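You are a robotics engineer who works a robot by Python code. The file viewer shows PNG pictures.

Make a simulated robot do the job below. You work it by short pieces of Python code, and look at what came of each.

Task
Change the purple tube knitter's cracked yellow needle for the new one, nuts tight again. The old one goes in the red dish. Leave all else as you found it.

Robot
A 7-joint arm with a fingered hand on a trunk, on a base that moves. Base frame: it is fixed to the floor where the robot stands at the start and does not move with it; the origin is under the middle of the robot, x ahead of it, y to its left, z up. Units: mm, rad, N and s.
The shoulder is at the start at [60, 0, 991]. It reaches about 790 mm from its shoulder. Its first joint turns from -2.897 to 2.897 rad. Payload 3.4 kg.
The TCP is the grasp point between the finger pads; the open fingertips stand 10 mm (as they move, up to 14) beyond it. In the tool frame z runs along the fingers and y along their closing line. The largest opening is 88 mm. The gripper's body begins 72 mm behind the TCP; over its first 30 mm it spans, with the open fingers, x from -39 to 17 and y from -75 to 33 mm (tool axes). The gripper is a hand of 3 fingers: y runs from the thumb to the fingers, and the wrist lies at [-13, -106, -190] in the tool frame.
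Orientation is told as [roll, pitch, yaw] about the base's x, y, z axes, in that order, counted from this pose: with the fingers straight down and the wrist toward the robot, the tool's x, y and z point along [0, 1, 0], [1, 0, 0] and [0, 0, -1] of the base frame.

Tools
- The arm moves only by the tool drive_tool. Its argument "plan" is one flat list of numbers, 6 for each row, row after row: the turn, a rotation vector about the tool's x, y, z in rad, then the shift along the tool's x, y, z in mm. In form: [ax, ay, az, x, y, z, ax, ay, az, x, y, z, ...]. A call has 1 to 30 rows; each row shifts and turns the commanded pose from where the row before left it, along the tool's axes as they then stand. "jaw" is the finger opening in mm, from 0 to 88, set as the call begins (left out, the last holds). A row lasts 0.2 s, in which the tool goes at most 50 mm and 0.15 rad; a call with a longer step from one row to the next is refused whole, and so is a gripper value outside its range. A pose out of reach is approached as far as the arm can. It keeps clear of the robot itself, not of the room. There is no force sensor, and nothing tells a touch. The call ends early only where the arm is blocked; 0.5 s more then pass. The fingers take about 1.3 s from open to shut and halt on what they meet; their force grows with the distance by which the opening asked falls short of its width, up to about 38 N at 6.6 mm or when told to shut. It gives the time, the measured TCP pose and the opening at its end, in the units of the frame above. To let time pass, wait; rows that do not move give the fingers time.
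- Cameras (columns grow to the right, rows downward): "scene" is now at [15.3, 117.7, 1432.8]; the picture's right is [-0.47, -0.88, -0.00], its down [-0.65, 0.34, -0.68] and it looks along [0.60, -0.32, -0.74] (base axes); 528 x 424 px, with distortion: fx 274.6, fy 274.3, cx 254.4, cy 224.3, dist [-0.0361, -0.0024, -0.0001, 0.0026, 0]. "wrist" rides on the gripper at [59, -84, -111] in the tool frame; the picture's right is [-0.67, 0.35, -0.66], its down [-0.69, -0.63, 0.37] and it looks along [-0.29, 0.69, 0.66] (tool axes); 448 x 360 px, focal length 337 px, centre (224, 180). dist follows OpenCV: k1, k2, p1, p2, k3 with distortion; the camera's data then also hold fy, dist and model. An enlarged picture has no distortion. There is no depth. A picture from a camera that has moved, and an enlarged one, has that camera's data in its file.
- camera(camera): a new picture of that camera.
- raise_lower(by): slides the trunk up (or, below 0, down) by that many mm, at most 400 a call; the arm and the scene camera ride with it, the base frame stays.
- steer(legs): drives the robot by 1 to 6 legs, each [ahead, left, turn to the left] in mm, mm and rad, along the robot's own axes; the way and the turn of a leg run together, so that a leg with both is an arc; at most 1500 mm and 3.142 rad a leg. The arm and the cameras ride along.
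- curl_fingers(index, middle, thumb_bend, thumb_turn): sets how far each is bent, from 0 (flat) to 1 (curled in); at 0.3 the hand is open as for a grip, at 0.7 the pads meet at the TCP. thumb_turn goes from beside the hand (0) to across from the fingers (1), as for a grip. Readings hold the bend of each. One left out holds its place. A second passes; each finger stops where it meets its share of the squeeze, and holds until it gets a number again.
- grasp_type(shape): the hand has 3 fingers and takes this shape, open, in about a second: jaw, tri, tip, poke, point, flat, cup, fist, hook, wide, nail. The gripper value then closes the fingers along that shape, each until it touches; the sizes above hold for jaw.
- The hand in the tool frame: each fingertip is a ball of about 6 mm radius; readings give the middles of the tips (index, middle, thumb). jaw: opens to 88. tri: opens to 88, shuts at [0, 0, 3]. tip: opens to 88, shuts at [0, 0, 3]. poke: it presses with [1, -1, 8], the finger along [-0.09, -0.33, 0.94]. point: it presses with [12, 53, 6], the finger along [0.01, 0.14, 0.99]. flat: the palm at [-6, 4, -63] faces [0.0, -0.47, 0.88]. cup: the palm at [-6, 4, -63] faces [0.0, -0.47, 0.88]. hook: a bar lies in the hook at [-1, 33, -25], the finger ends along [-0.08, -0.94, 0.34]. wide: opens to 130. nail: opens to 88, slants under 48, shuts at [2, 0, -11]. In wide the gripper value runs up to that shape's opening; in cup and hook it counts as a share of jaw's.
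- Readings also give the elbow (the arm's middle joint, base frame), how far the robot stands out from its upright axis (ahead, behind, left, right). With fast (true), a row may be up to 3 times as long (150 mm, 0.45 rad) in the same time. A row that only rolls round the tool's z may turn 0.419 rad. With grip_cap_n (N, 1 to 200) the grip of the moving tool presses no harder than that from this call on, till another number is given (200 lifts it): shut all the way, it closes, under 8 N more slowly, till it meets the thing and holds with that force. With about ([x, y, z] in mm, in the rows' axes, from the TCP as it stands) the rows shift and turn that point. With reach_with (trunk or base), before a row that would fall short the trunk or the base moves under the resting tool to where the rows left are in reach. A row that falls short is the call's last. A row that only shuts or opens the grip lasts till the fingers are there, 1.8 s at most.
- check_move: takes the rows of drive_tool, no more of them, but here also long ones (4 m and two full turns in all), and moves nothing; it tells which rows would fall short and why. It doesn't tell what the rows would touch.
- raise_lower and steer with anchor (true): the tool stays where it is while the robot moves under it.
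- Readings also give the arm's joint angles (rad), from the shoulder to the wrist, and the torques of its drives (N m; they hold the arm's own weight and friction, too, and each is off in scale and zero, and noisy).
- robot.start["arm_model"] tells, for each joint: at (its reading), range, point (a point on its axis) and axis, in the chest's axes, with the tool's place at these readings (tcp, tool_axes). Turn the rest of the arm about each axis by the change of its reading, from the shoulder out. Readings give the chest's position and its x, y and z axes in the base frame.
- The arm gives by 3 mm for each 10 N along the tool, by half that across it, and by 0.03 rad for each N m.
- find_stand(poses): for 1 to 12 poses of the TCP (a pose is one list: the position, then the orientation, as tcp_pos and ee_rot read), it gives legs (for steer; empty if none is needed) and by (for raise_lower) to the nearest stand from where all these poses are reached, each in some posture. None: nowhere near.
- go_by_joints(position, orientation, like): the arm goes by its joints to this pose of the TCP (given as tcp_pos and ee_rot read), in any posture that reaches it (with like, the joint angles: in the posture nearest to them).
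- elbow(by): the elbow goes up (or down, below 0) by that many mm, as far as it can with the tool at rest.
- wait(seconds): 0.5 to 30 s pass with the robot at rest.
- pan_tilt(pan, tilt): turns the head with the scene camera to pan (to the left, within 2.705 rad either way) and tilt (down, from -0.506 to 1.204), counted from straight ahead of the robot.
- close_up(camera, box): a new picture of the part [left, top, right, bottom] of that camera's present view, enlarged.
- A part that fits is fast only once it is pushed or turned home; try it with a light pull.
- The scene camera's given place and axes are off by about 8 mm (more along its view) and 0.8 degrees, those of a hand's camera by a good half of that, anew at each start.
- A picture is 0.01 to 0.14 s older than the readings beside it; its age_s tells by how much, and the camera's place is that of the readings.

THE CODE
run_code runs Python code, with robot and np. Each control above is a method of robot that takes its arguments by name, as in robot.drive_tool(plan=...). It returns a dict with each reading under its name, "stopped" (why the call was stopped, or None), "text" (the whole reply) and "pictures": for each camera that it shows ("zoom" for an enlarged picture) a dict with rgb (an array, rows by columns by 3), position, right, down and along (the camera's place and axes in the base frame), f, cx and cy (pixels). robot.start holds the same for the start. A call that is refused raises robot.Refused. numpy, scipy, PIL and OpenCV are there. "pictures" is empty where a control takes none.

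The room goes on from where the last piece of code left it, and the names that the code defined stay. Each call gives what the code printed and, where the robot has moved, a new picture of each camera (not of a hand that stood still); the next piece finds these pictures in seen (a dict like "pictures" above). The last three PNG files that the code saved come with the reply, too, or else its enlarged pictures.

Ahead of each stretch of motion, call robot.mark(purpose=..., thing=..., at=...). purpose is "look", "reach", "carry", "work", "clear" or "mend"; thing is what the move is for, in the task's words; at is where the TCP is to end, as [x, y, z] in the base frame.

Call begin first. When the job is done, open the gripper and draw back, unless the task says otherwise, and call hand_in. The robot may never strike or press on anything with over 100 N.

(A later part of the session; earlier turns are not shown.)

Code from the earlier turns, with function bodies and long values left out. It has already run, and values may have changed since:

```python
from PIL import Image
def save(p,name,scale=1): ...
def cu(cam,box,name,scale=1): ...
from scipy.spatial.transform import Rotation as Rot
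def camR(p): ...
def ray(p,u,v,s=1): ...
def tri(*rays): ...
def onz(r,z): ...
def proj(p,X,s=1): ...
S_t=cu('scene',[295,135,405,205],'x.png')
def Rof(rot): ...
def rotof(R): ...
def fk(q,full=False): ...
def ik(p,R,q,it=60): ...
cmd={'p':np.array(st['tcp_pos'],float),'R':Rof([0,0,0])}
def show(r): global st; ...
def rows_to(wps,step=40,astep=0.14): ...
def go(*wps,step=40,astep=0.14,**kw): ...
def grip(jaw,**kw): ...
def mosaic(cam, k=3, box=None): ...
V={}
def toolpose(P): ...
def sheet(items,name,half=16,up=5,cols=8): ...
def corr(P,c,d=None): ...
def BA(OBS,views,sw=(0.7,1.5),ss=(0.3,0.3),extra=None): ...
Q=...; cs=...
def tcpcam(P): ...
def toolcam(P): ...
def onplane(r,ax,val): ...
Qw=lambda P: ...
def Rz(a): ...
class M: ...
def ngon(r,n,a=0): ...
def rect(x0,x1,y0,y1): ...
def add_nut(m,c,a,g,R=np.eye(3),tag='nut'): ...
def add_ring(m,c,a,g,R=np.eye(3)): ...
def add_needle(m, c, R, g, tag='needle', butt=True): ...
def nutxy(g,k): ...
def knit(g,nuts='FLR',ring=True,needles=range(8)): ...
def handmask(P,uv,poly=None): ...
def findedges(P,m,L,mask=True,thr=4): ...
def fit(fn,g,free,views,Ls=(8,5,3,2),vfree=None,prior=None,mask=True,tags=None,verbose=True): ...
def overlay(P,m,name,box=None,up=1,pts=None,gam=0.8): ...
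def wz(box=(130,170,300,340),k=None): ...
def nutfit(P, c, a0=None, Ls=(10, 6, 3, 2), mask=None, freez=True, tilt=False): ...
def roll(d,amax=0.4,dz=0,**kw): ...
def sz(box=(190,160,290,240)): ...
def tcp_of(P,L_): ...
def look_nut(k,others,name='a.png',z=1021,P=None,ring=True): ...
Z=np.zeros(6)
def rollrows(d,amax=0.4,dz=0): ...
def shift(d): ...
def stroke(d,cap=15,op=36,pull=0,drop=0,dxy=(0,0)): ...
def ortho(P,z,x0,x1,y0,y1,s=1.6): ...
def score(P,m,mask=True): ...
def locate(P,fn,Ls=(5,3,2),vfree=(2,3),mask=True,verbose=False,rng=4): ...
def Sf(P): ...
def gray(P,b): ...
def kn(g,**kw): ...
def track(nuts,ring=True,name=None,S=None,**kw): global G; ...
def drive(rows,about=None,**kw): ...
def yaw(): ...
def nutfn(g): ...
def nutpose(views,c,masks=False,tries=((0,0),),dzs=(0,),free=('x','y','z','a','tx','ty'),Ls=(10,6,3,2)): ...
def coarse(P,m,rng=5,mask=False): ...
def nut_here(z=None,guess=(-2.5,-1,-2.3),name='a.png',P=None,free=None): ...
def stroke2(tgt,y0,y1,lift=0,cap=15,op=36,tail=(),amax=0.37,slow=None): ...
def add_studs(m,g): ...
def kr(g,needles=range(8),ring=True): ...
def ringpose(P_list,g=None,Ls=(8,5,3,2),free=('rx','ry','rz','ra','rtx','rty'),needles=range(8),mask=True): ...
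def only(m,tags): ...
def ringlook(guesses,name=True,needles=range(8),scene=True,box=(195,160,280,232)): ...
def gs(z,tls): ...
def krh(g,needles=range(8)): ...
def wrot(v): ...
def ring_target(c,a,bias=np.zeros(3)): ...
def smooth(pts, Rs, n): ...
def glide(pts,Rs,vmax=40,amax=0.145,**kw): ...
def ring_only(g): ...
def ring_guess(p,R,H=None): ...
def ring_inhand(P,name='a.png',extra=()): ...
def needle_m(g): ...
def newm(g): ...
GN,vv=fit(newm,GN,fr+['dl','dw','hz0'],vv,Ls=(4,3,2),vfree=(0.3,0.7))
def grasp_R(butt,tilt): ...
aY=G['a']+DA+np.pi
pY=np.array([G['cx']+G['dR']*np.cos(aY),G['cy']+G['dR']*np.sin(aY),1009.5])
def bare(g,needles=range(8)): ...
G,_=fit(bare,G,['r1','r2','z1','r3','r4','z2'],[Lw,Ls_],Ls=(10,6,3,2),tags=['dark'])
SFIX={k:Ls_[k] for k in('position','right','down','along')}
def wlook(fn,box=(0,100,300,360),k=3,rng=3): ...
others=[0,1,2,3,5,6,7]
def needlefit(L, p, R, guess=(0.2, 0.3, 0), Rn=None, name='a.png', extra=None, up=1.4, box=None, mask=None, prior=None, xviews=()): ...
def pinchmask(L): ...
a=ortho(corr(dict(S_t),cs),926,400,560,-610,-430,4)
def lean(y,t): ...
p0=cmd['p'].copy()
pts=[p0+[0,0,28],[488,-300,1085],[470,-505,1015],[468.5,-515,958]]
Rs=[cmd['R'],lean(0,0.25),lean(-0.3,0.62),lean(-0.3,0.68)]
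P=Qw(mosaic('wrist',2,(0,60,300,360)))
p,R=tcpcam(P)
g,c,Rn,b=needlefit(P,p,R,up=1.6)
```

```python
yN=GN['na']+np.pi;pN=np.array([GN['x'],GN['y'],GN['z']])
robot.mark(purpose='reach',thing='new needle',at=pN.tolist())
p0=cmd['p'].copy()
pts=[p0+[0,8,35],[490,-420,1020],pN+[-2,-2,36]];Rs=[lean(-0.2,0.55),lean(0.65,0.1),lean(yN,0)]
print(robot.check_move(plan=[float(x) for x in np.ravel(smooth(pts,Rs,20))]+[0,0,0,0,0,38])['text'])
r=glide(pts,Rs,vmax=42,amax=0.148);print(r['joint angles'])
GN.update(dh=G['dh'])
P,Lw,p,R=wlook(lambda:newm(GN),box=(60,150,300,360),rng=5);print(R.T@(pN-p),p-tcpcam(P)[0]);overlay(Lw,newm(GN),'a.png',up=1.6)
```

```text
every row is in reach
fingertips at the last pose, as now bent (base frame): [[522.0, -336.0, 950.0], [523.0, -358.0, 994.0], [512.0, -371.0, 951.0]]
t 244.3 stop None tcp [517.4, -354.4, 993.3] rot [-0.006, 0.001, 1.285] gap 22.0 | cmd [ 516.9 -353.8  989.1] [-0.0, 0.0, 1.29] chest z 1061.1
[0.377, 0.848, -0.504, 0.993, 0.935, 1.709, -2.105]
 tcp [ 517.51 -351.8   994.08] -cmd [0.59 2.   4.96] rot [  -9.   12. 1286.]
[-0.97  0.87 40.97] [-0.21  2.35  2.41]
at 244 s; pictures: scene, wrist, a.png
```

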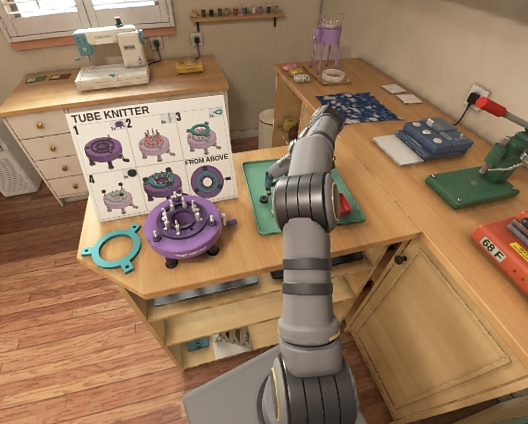

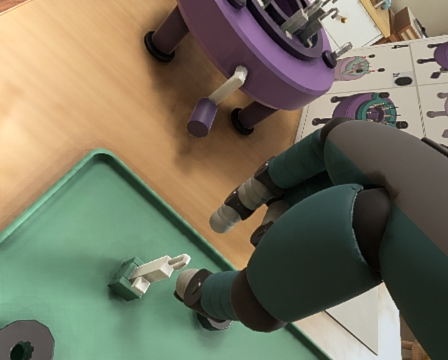

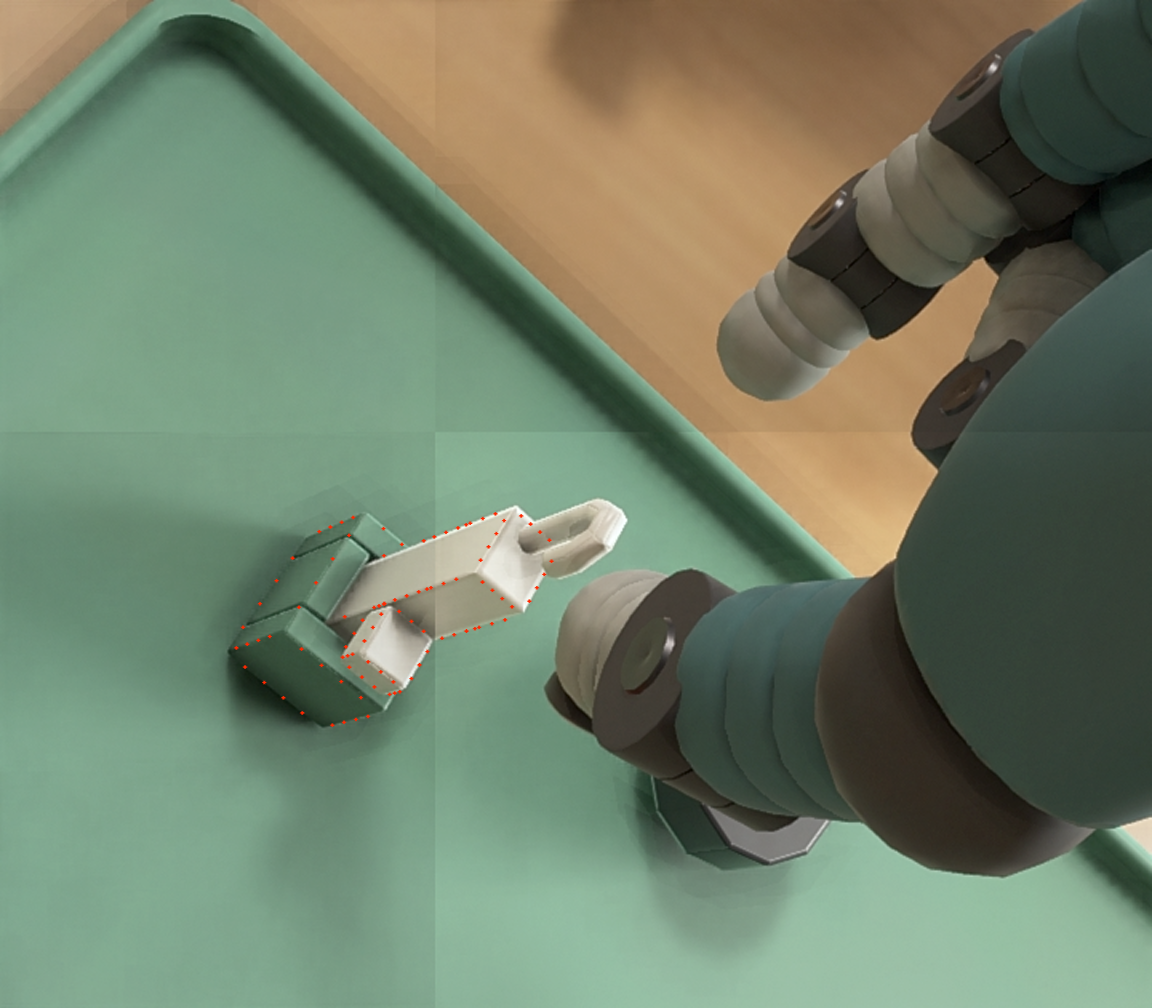

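```python
V['wN2']=P;c1=cmd['p'].copy()
r=go((cmd['p']+[1.3,-0.3,-18],Rot.from_rotvec([0.006,-0.005,0.003]).as_matrix()@cmd['R'],18),(cmd['p']+[1.3,-0.3,-39.5],None,11))
P,Lw,p,R=wlook(lambda:newm(GN),box=(100,170,300,330),k=4,rng=5);print(R.T@(pN-p),p-tcpcam(P)[0]);overlay(Lw,newm(GN),'a.png',up=1.4)
```

```text
t 245.6 stop None tcp [519.5, -353.0, 952.6] rot [-0.006, -0.007, 1.286] gap 22.0 | cmd [ 518.2 -354.1  949.6] [-0.003, -0.007, 1.293] chest z 1060.6
 tcp [ 519.6  -352.22  953.68] -cmd [1.39 1.89 4.07] rot [ -11.   -8. 1286.]
[0.79 0.2  0.57] [-0.51  1.69  1.22]
at 246 s; pictures: scene, wrist, a.png
```

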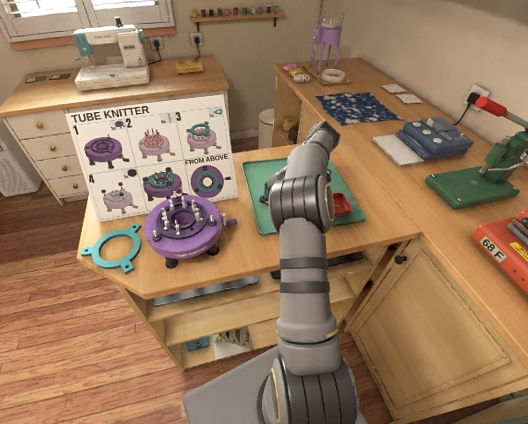

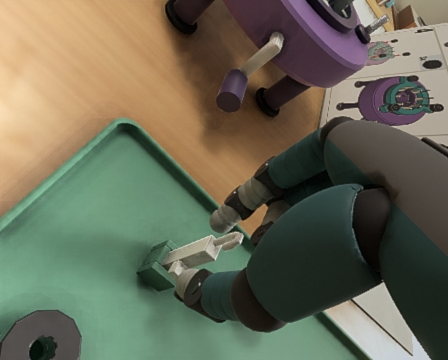

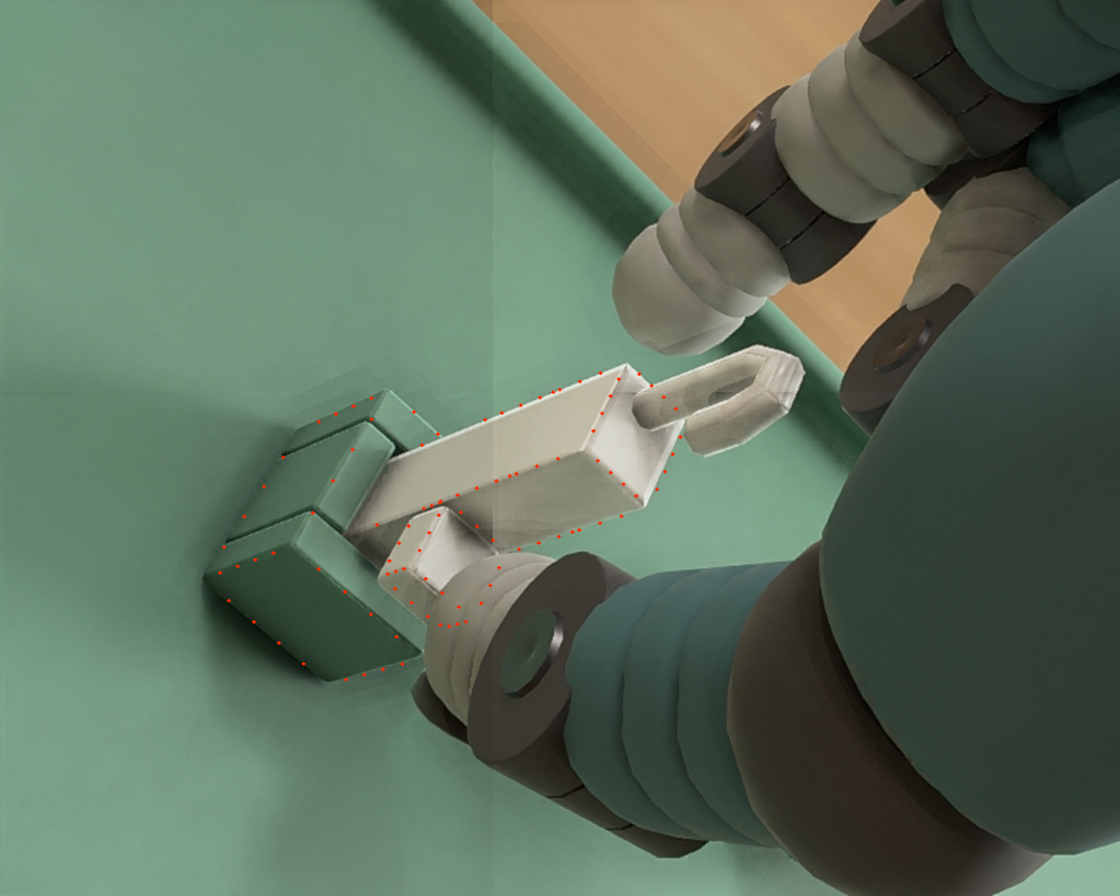

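```python
robot.mark(purpose='carry',thing='new needle',at=[502.5,-102.7,1012.6])
r=drive([Z,shift([0,0,4]),shift([0,0,6]),shift([0,0,8]),shift([0,0,12])],jaw=0,grip_cap_n=10);print(r['fingertips'])
P=Qw(mosaic('wrist',4,(100,170,300,330)));p,R=tcpcam(P);g,c,Rn,b=needlefit(P,p,R,guess=(0.6,0.2,0.5),up=1.4)
```

```text
t 248.0 stop None tcp [519.7, -353.1, 983.5] rot [-0.006, -0.007, 1.286] gap 4.6 | cmd [ 518.2 -354.1  979.6] [-0.003, -0.007, 1.293] chest z 1060.6
[[0.9, 7.3, 3.0], [-6.7, -2.3, -49.5], [0.0, -9.5, 2.0]]
 needle top [ 518.54 -351.3   983.38] bottom [ 518.59 -352.33  935.69] tilt -0.021 -0.001 yaw -2.168 score 21 
  in tool [0.87 0.56 0.11] bottom [ 0.91 -0.7  47.8 ] butt dir [0.304, -0.952, -0.025]
at 248 s; pictures: scene, wrist, a.png
```

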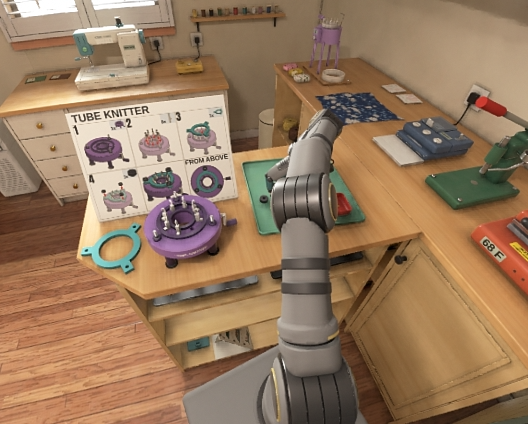

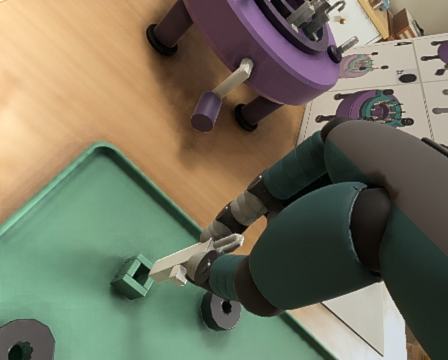

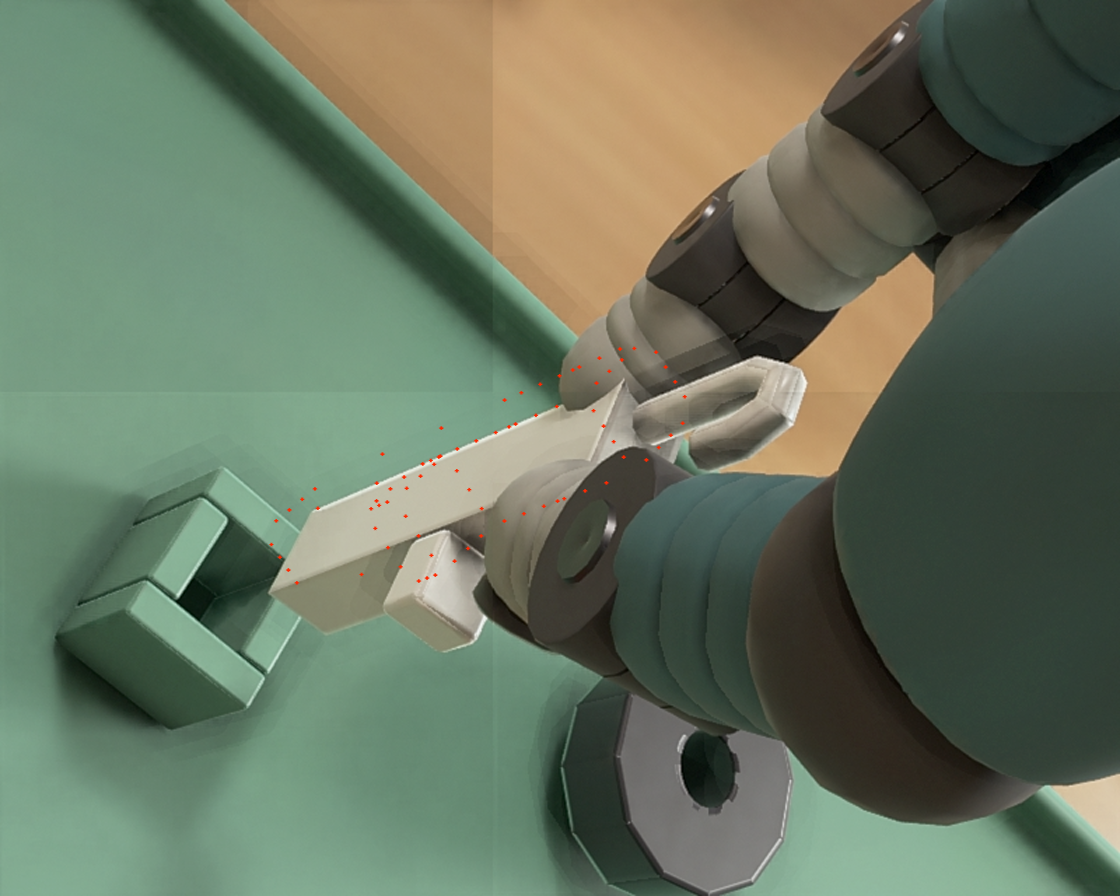

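```python
def hand_of(Pc):
    Tt=toolcam(Pc);R=camR(Pc)@camR(Tt).T;return Pc['position']-R@Tt['position'],R
p,R=hand_of(P);g,c,Rn,b=needlefit(P,p,R,guess=(0.5,0.0,0.3),name='b.png');HN=(R.T@(c-p),R.T@Rn)
Rt=Rz(aY)@HN[1].T;print(rotof(Rt))
ptgt=np.r_[pY[:2],1052.5]-Rt@HN[0]-[1,1.3,1.8]
p0=cmd['p'].copy()
r=glide([p0+[0,5,45],[512,-250,1090],ptgt+[0,-8,48],ptgt+[0,0,25],ptgt],[lean(1.2,0),lean(0.7,0),Rt,Rt,Rt],vmax=36)
P,Lw,p,R=wlook(lambda:only(bare(G,others),['needle','stud','dark']))
g,c,Rn,b=needlefit(Lw,p,R,guess=HN[0],Rn=R@HN[1],extra=bare(G,others))
```

```text
needle top [ 519.38 -354.85  982.52] bottom [ 520.28 -355.27  934.83] tilt -0.009 -0.019 yaw -1.799 score 35 
  in tool [ 0.36 -1.17  0.7 ] bottom [-0.24 -1.57 48.39] butt dir [-0.057, -0.998, -0.009]
[ 0.01 -0.01  0.23]
t 252.3 stop None tcp [504.2, -103.1, 1055.0] rot [0.004, -0.014, 0.233] gap 3.0 | cmd [ 502.7 -104.1 1051.4] [0.013, -0.008, 0.231] chest z 1060.0
 tcp [ 504.42 -102.17 1054.57] -cmd [1.68 1.91 3.17] rot [  5. -14. 230.]
 needle top [ 498.7  -100.73 1058.68] bottom [ 499.23 -101.66 1010.99] tilt -0.02 -0.011 yaw -2.882 score 38 
  in tool [ 2.73 -5.18 -4.16] bottom [ 1.48 -5.56 43.52] butt dir [-0.03, -1.0, -0.009]
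at 252 s; pictures: scene, wrist, b.png, a.png
```

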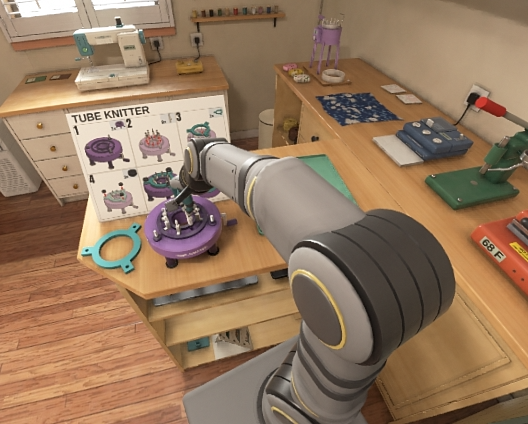

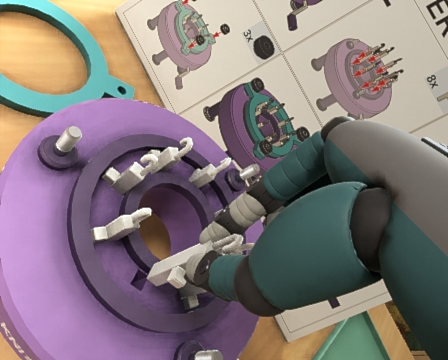

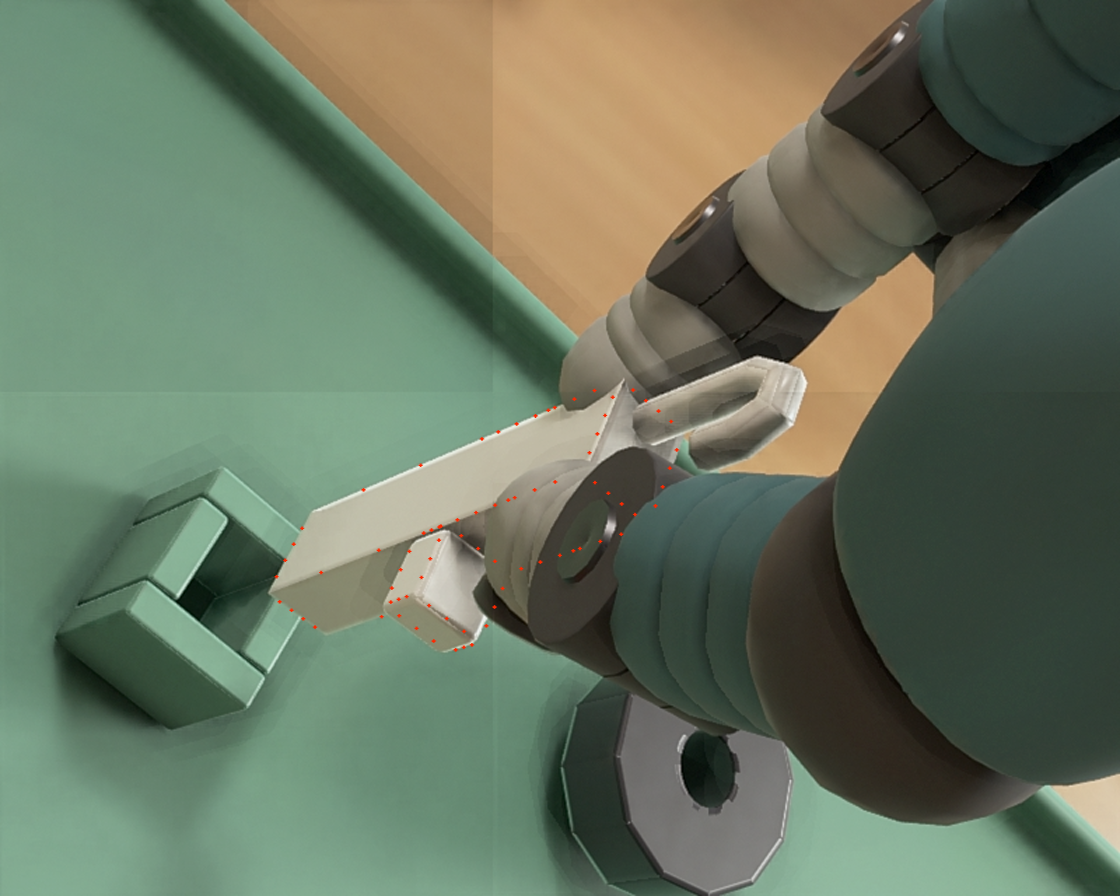

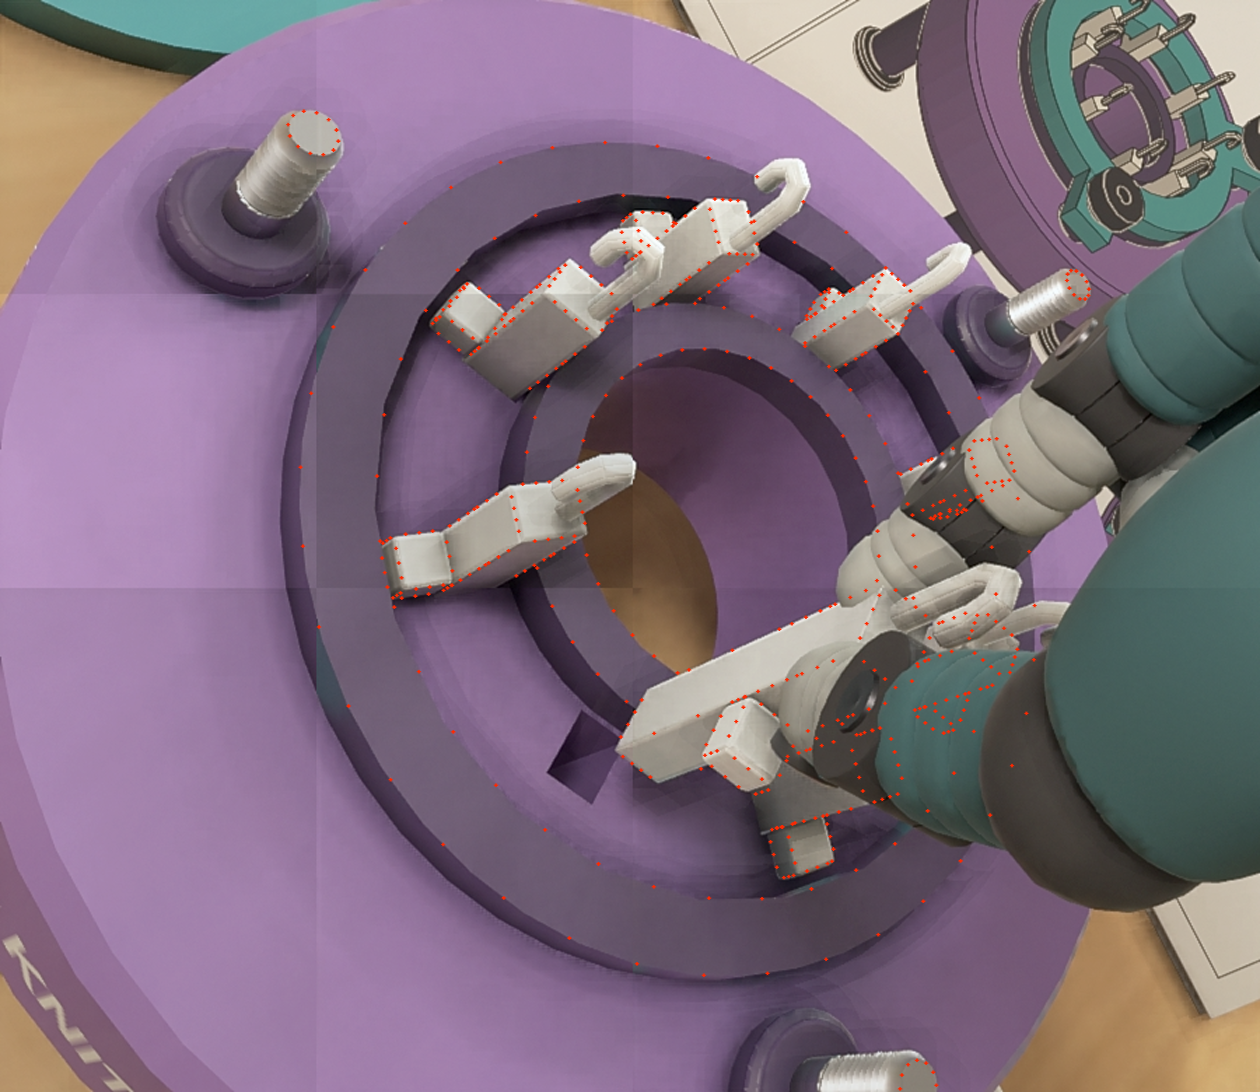

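```python
def slook(fn,box=(140,185,232,260),k=6):
    S=mosaic('scene',k,box);S0_=Sf(S);m=fn()
    _,vv=fit(lambda g:m,{},[],[S0_],Ls=(6,4,3,2),vfree=(0.8,0.3),verbose=False);print(' scene shift',vv[0]['position']-S0_['position'],'score',round(score(vv[0],m)));return vv[0]
def slot_m(g):
    m=M();m.prism(rect(-g['sl']/2,g['sl']/2,-g['sw']/2,g['sw']/2),g['sz']-1,g['sz'],Rz(g['sa']),np.array([g['sx'],g['sy'],0]),'slot',bot=False,vert=False,n=8,solid=False);return m
def both(guess,Rn,name=True,free=('x','y','z','tx','ty','na')):
    P,Lw,p,R=wlook(lambda:only(bare(G,others),['needle','stud','dark']))
    Zw=wz((120,225,230,305));Zw.update({k:Lw[k] for k in SFIX})
    Ls_=slook(lambda:only(bare(G,others),['needle','stud','dark']));Zs=sz((180,205,206,228));Zs.update({k:Ls_[k] for k in SFIX})
    c=p+R@np.array(guess);Rn=R@Rn;rv=np.cross([0,0,1],Rn[:,2]);Rz_=Rot.from_rotvec(rv).as_matrix().T@Rn;best=None
    def nm(g):
        m=needle_m(g);R_=Rot.from_rotvec([g['tx'],g['ty'],0]).as_matrix()@Rz(g['na']);c_=np.array([g['x'],g['y'],g['z']])
        m.prism(rect(-g['dl']/2,g['dl']/2,-g['dw']/2,g['dw']/2),-g['dh'],-24,R_,c_,'needle',top=False,n=8,solid=False)
        m.prism(ngon(G['Rb'],32),G['zb']-40,G['zb']-0.5,t=np.array([G['cx'],G['cy'],0]),top=False,bot=False,vert=False)
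        keep=[i for i,e in enumerate(m.E) if (e[:3]-c_)@R_[:,2]<-14];m.E=[m.E[i] for i in keep];m.tag=[m.tag[i] for i in keep];return m
    for d in ([0,0,0],[0,-0.8,0],[0,0.8,0],[0.8,0,0],[-0.8,0,0]):
        cc=c+R@np.array(d);g=dict(G);g.update(x=cc[0],y=cc[1],z=cc[2],tx=rv[0],ty=rv[1],na=np.arctan2(Rz_[1,0],Rz_[0,0]))
        g,_=fit(nm,g,list(free),[Zw,Zs],Ls=(12,8,5,3,2),mask=[pinchmask(Zw),False],verbose=False)
        sc=score(Zw,nm(g),pinchmask(Zw))+score(Zs,nm(g),False)
        if best is None or sc>best[0]: best=(sc,g)
    g=best[1];c=np.array([g['x'],g['y'],g['z']]);Rn=Rot.from_rotvec([g['tx'],g['ty'],0]).as_matrix()@Rz(g['na']);b=c-Rn[:,2]*g['dh']
    print(' needle top',c,'bottom',b,'tilt',round(g['tx'],3),round(g['ty'],3),'yaw-slot',round((g['na']-aY+np.pi)%(2*np.pi)-np.pi,3),'score',round(best[0]),'\n  in tool',R.T@(c-p),'bottom',R.T@(b-p),'butt dir',(R.T@Rn[:,0]).round(3).tolist())
    print('  foot off slot (out, along)',((b-np.r_[SL['sx'],SL['sy'],SL['sz']])@Rz(aY)).round(2))
    m=nm(g);m.E+=slot_m(SL).E
    if name: overlay(Zw,m,'a.png',up=2);overlay(Zs,m,'b.png',up=2)
    return dict(g=g,c=c,Rn=Rn,b=b,p=p,R=R,Zw=Zw,Zs=Zs,Lw=Lw,Ls=Ls_)
SL=dict(sx=pY[0],sy=pY[1],sz=989.5,sa=aY,sl=9.7,sw=7.7)
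o=both((0.3,-1.8,0.7),HN[1])
SL,_=fit(slot_m,SL,['sx','sy','sz','sa','sl','sw'],[o['Zw'],o['Zs'],V['wSlot']],Ls=(8,5,3,2),mask=False)
```

```text
tcp [ 504.43 -102.17 1054.52] -cmd [1.69 1.91 3.12] rot [  5. -15. 230.]
 scene shift [-0.07  0.2   0.28] score 331
Traceback (most recent call last):
  File "code73", line 28, in <module>
    o=both((0.3,-1.8,0.7),HN[1])
  File "code73", line 18, in both
    g,_=fit(nm,g,list(free),[Zw,Zs],Ls=(12,8,5,3,2),mask=[pinchmask(Zw),False],verbose=False)
        ~~~^^^^^^^^^^^^^^^^^^^^^^^^^^^^^^^^^^^^^^^^^^^^^^^^^^^^^^^^^^^^^^^^^^^^^^^^^^^^^^^^^^
  File "code13", line 100, in fit
    h=dict(g);h[k]+=1e-4;J.append((np.array(fn(h).E)[:,:3]-E0)/1e-4)
                                   ~~~~~~~~~~~~~~~~~~~~~~~^~~
ValueError: operands could not be broadcast together with shapes (136,3) (134,3)
at 252 s; pictures: 692_zoom.png, 693_zoom.png, 694_zoom.png
```

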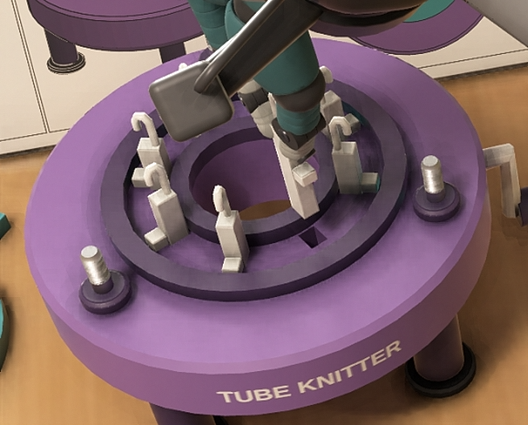

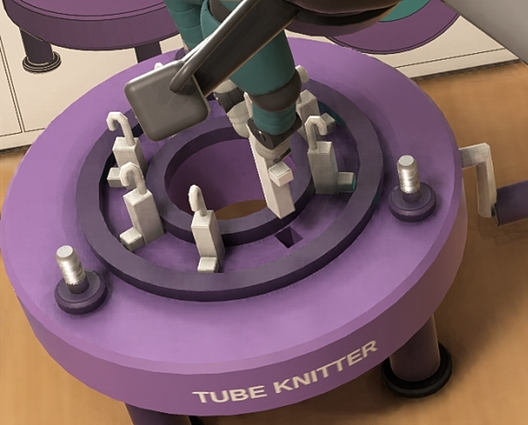

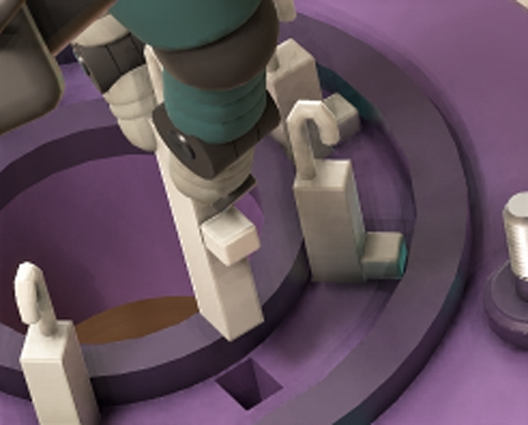

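```python
def nm(g):
    m=needle_m(g);R_=Rot.from_rotvec([g['tx'],g['ty'],0]).as_matrix()@Rz(g['na']);c_=np.array([g['x'],g['y'],g['z']])
    m.prism(rect(-g['dl']/2,g['dl']/2,-g['dw']/2,g['dw']/2),-g['dh'],-24,R_,c_,'needle',top=False,n=8,solid=False)
    keep=[i for i,e in enumerate(m.E) if (e[:3]-c_)@R_[:,2]<-14.321];m.E=[m.E[i] for i in keep];m.tag=[m.tag[i] for i in keep]
    m.prism(ngon(G['Rb'],32),G['zb']-40,G['zb']-0.6,t=np.array([G['cx'],G['cy'],0]),top=False,bot=False,vert=False);return m
def both(guess,Rn,name=True,free=('x','y','z','tx','ty','na'),refit_slot=False):
    global SL
    P,Lw,p,R=wlook(lambda:only(bare(G,others),['needle','stud','dark']))
    Zw=wz((125,228,215,300));Zw.update({k:Lw[k] for k in SFIX})
    Ls_=slook(lambda:only(bare(G,others),['needle','stud','dark']));Zs=sz((180,205,206,228));Zs.update({k:Ls_[k] for k in SFIX})
    if refit_slot: SL,_=fit(slot_m,SL,['sx','sy','sz','sa','sl','sw'],[Zw,Zs],Ls=(8,5,3,2),mask=False)
    c=p+R@np.array(guess);Rn=R@Rn;rv=np.cross([0,0,1],Rn[:,2]);Rz_=Rot.from_rotvec(rv).as_matrix().T@Rn;best=None
    for d in ([0,0,0],[0,-0.8,0],[0,0.8,0],[0.8,0,0],[-0.8,0,0]):
        cc=c+R@np.array(d);g=dict(G);g.update(x=cc[0],y=cc[1],z=cc[2],tx=rv[0],ty=rv[1],na=np.arctan2(Rz_[1,0],Rz_[0,0]))
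        g,_=fit(nm,g,list(free),[Zw,Zs],Ls=(12,8,5,3,2),mask=[pinchmask(Zw),False],verbose=False)
        sc=score(Zw,nm(g),pinchmask(Zw))+score(Zs,nm(g),False)
        if best is None or sc>best[0]: best=(sc,g)
    g=best[1];c=np.array([g['x'],g['y'],g['z']]);Rn=Rot.from_rotvec([g['tx'],g['ty'],0]).as_matrix()@Rz(g['na']);b=c-Rn[:,2]*g['dh']
    print(' needle top',c,'bottom',b,'tilt',round(g['tx'],3),round(g['ty'],3),'yaw-slot',round((g['na']-SL['sa']+np.pi)%(2*np.pi)-np.pi,3),'score',round(best[0]),'\n  in tool',R.T@(c-p),'bottom',R.T@(b-p),'butt dir',(R.T@Rn[:,0]).round(3).tolist())
    s=np.r_[SL['sx'],SL['sy'],SL['sz']];o_=Lw['position']
    print('  foot off slot (out, along)',((b-s)@Rz(aY)).round(2),'along the wrist ray',((onz((o_,b-o_),s[2])-s)@Rz(aY)).round(2))
    m=nm(g);m.E+=slot_m(SL).E
    if name: overlay(Zw,m,'a.png',up=2);overlay(Zs,m,'b.png',up=2)
    return dict(g=g,c=c,Rn=Rn,b=b,p=p,R=R,Zw=Zw,Zs=Zs,Lw=Lw,Ls=Ls_)
o=both((0.3,-1.8,0.7),HN[1],refit_slot=True)
for z_ in (989,989.5,990):
    s2=dict(SL);s2['sz']=z_;fit(slot_m,s2,['sx','sy','sa','sl','sw'],[o['Zw']],Ls=(10,5,3,2),mask=False)
```

```text
tcp [ 504.39 -102.17 1054.57] -cmd [1.65 1.91 3.17] rot [  5. -15. 230.]
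 scene shift [-0.07  0.2   0.29] score 331
n [32, 32] med px 0.13 {'sx': 503.301, 'sy': -102.748, 'sz': 988.016, 'sa': 3.429, 'sl': 10.575, 'sw': 7.79}
 needle top [ 501.32 -101.75 1054.94] bottom [ 501.3  -102.66 1007.25] tilt -0.019 0.0 yaw-slot -0.02 score 86 
  in tool [ 1.11 -2.89 -0.41] bottom [ 0.02 -3.81 47.27] butt dir [-0.037, -0.999, -0.02]
  foot off slot (out, along) [ 1.89 -0.66 19.23] along the wrist ray [-7.58  7.21  0.  ]
n [32] med px 0.03 {'sx': 502.768, 'sy': -102.505, 'sa': 3.429, 'sl': 10.519, 'sw': 7.745}
n [32] med px 0.03 {'sx': 502.5, 'sy': -102.393, 'sa': 3.429, 'sl': 10.489, 'sw': 7.723}
n [32] med px 0.04 {'sx': 502.232, 'sy': -102.28, 'sa': 3.429, 'sl': 10.46, 'sw': 7.701}
at 252 s; pictures: a.png, b.png
```

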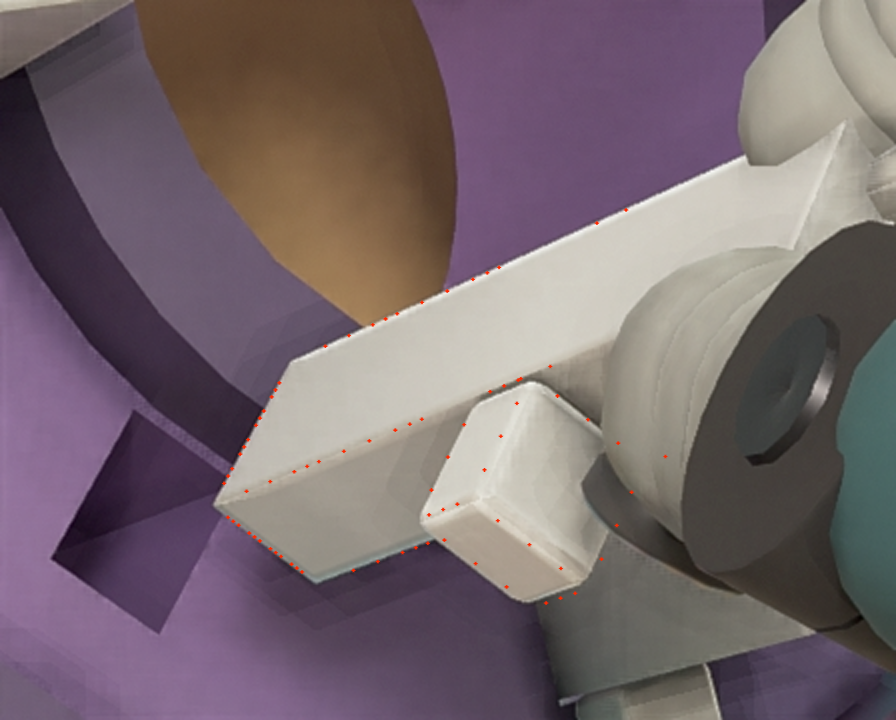

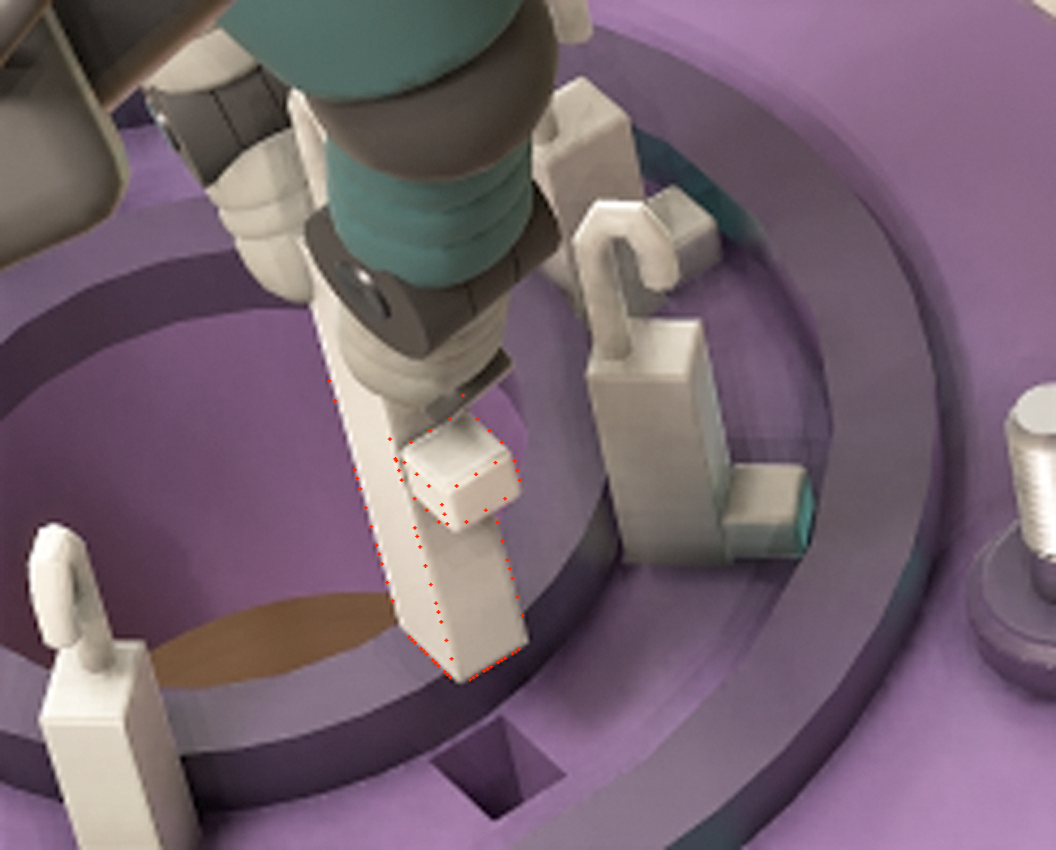

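```python
SL=dict(sx=pY[0],sy=pY[1],sz=989.1,sa=aY,sl=9.7,sw=7.7)
s2,_=fit(slot_m,SL,['sx','sy','sa','sw','sl'],[o['Zw']],Ls=(2.5,2),mask=False)
s3,_=fit(slot_m,SL,['sx','sy','sa','sw','sl'],[o['Zs']],Ls=(2.5,2),mask=False)
def foot_to(o,h,n=3,straighten=1.0,ray_=True):
    s=np.r_[SL['sx'],SL['sy'],SL['sz']];d=o['b']-o['Lw']['position'];d=d/-d[2]
    tgt=s-d*h if ray_ else s+[0,0,h];g=o['g']
    rv=-np.array([g['tx'],g['ty'],(g['na']-SL['sa']+np.pi)%(2*np.pi)-np.pi])*straighten
    ab=o['R'].T@(o['b']-o['p']);print('move',tgt-o['b'],rv.round(3).tolist())
    return tgt-o['b'],rv,ab
d,rv,ab=foot_to(o,3)
r=drive([wrot(rv)+shift([d[0],d[1],d[2]*0.35]),shift([0,0,d[2]*0.4]),shift([0,0,d[2]*0.25])],about=ab);print(r['fingertips'])
o=both(o['R'].T@(o['c']-o['p']),o['R'].T@o['Rn'])
```

```text
n [32] med px 0.03 {'sx': 502.355, 'sy': -102.585, 'sa': 3.428, 'sw': 7.745, 'sl': 9.767}
n [32] med px 0.06 {'sx': 502.343, 'sy': -102.657, 'sa': 3.435, 'sw': 7.751, 'sl': 10.535}
move [ -0.55   0.73 -15.15] [0.019, -0.0, 0.02]
t 253.2 stop None tcp [502.6, -103.9, 1038.8] rot [0.025, -0.02, 0.251] gap 3.0 | cmd [ 502.2 -104.  1036.3] [0.031, -0.013, 0.25] chest z 1060.0
[[0.7, 6.0, 3.7], [-6.7, -2.3, -49.5], [-0.5, -10.6, 2.4]]
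 tcp [ 503.33 -102.16 1039.26] -cmd [1.14 1.83 3.01] rot [ 23. -18. 248.]
 scene shift [0.05 0.2  0.16] score 333
 needle top [ 500.14 -101.74 1039.39] bottom [ 500.33 -101.88  991.69] tilt -0.003 -0.004 yaw-slot 0.011 score 94 
  in tool [ 1.2  -2.98 -0.15] bottom [-0.07 -3.71 47.53] butt dir [-0.05, -0.999, -0.017]
  foot off slot (out, along) [ 1.87 -1.39  2.59] along the wrist ray [ 0.58 -0.41  0.  ]
at 253 s; pictures: scene, wrist, a.png, b.png
```

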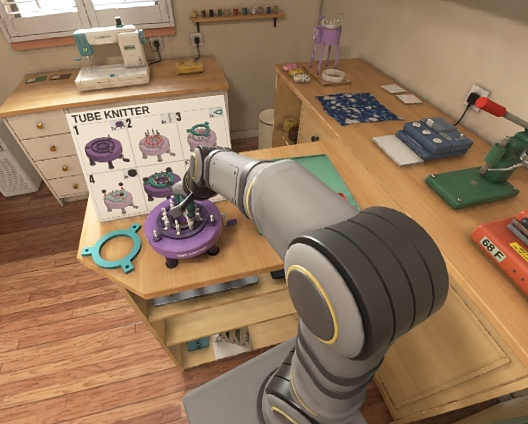

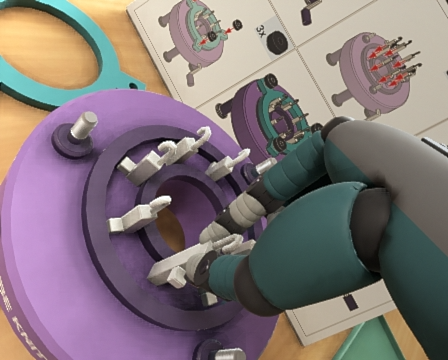

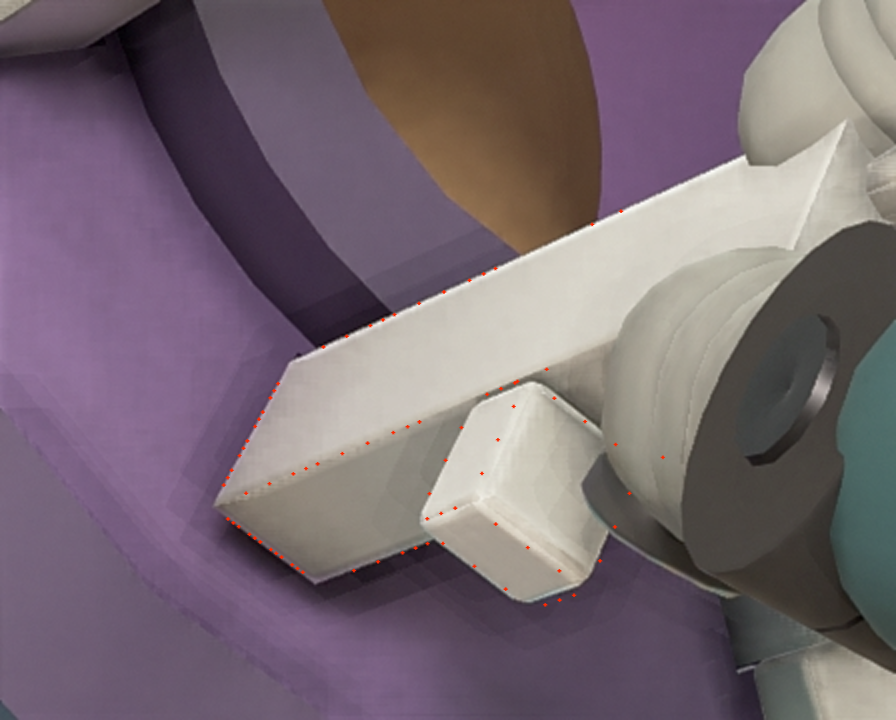

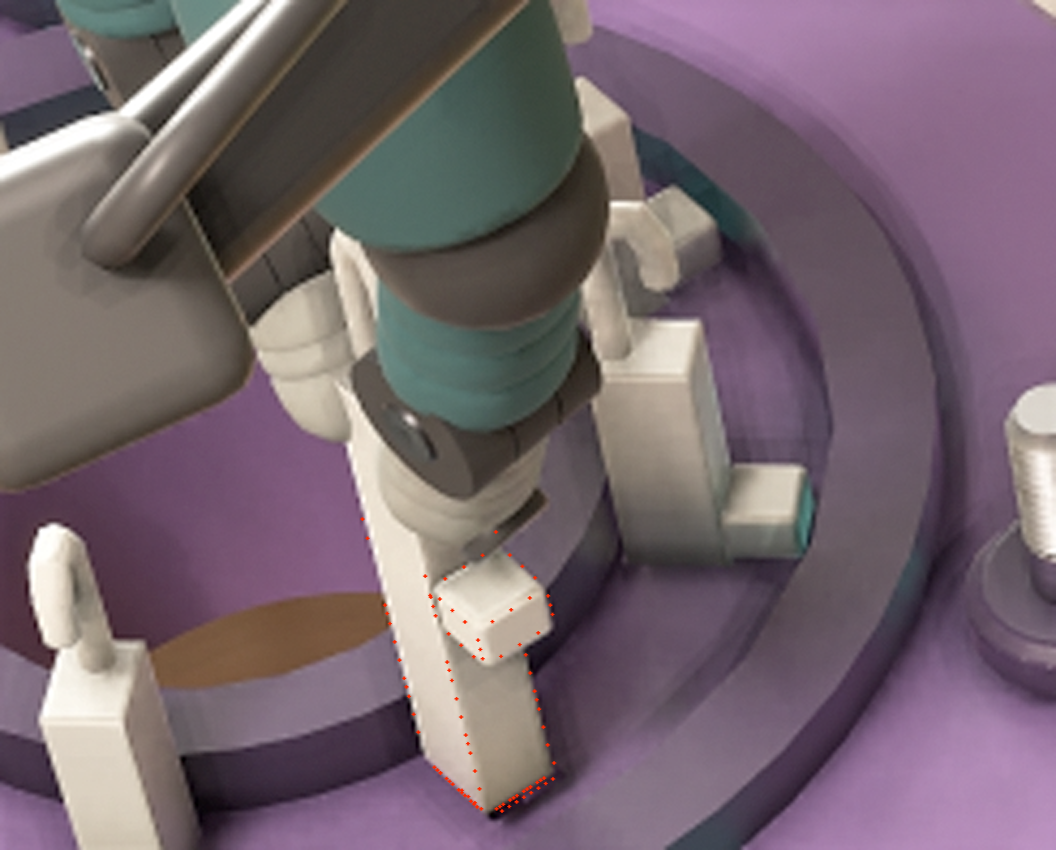

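```python
robot.mark(purpose='work',thing='new needle',at=[503.5,-102.5,1012.6])
SL.update(sx=502.38,sy=-102.62)
d0,rv,ab=foot_to(o,1.6);d1,_,_=foot_to(o,-0.6)
r=drive([shift(d0),Z,shift((d1-d0)/2),shift((d1-d0)/2)],about=ab)
o=both(o['R'].T@(o['c']-o['p']),o['R'].T@o['Rn'])
```

```text
move [ 1.11 -0.38 -0.99] [0.003, 0.004, -0.011]
move [ 2.41 -0.87 -3.19] [0.003, 0.004, -0.011]
t 254.4 stop None tcp [505.7, -104.1, 1035.5] rot [0.025, -0.02, 0.251] gap 3.0 | cmd [ 504.6 -104.9 1033.1] [0.031, -0.013, 0.25] chest z 1060.0
 tcp [ 506.56 -102.86 1036.14] -cmd [1.97 2.   3.07] rot [ 23. -20. 247.]
 scene shift [0.04 0.2  0.19] score 332
 needle top [ 504.43 -102.78 1035.03] bottom [ 503.57 -102.52  987.34] tilt 0.006 0.018 yaw-slot 0.018 score 71 
  in tool [ 0.57 -2.07  1.08] bottom [-0.05 -3.78 48.74] butt dir [-0.058, -0.998, -0.036]
  foot off slot (out, along) [-1.17  0.24 -1.76] along the wrist ray [-0.29 -0.43  0.  ]
at 254 s; pictures: scene, wrist, a.png, b.png
```

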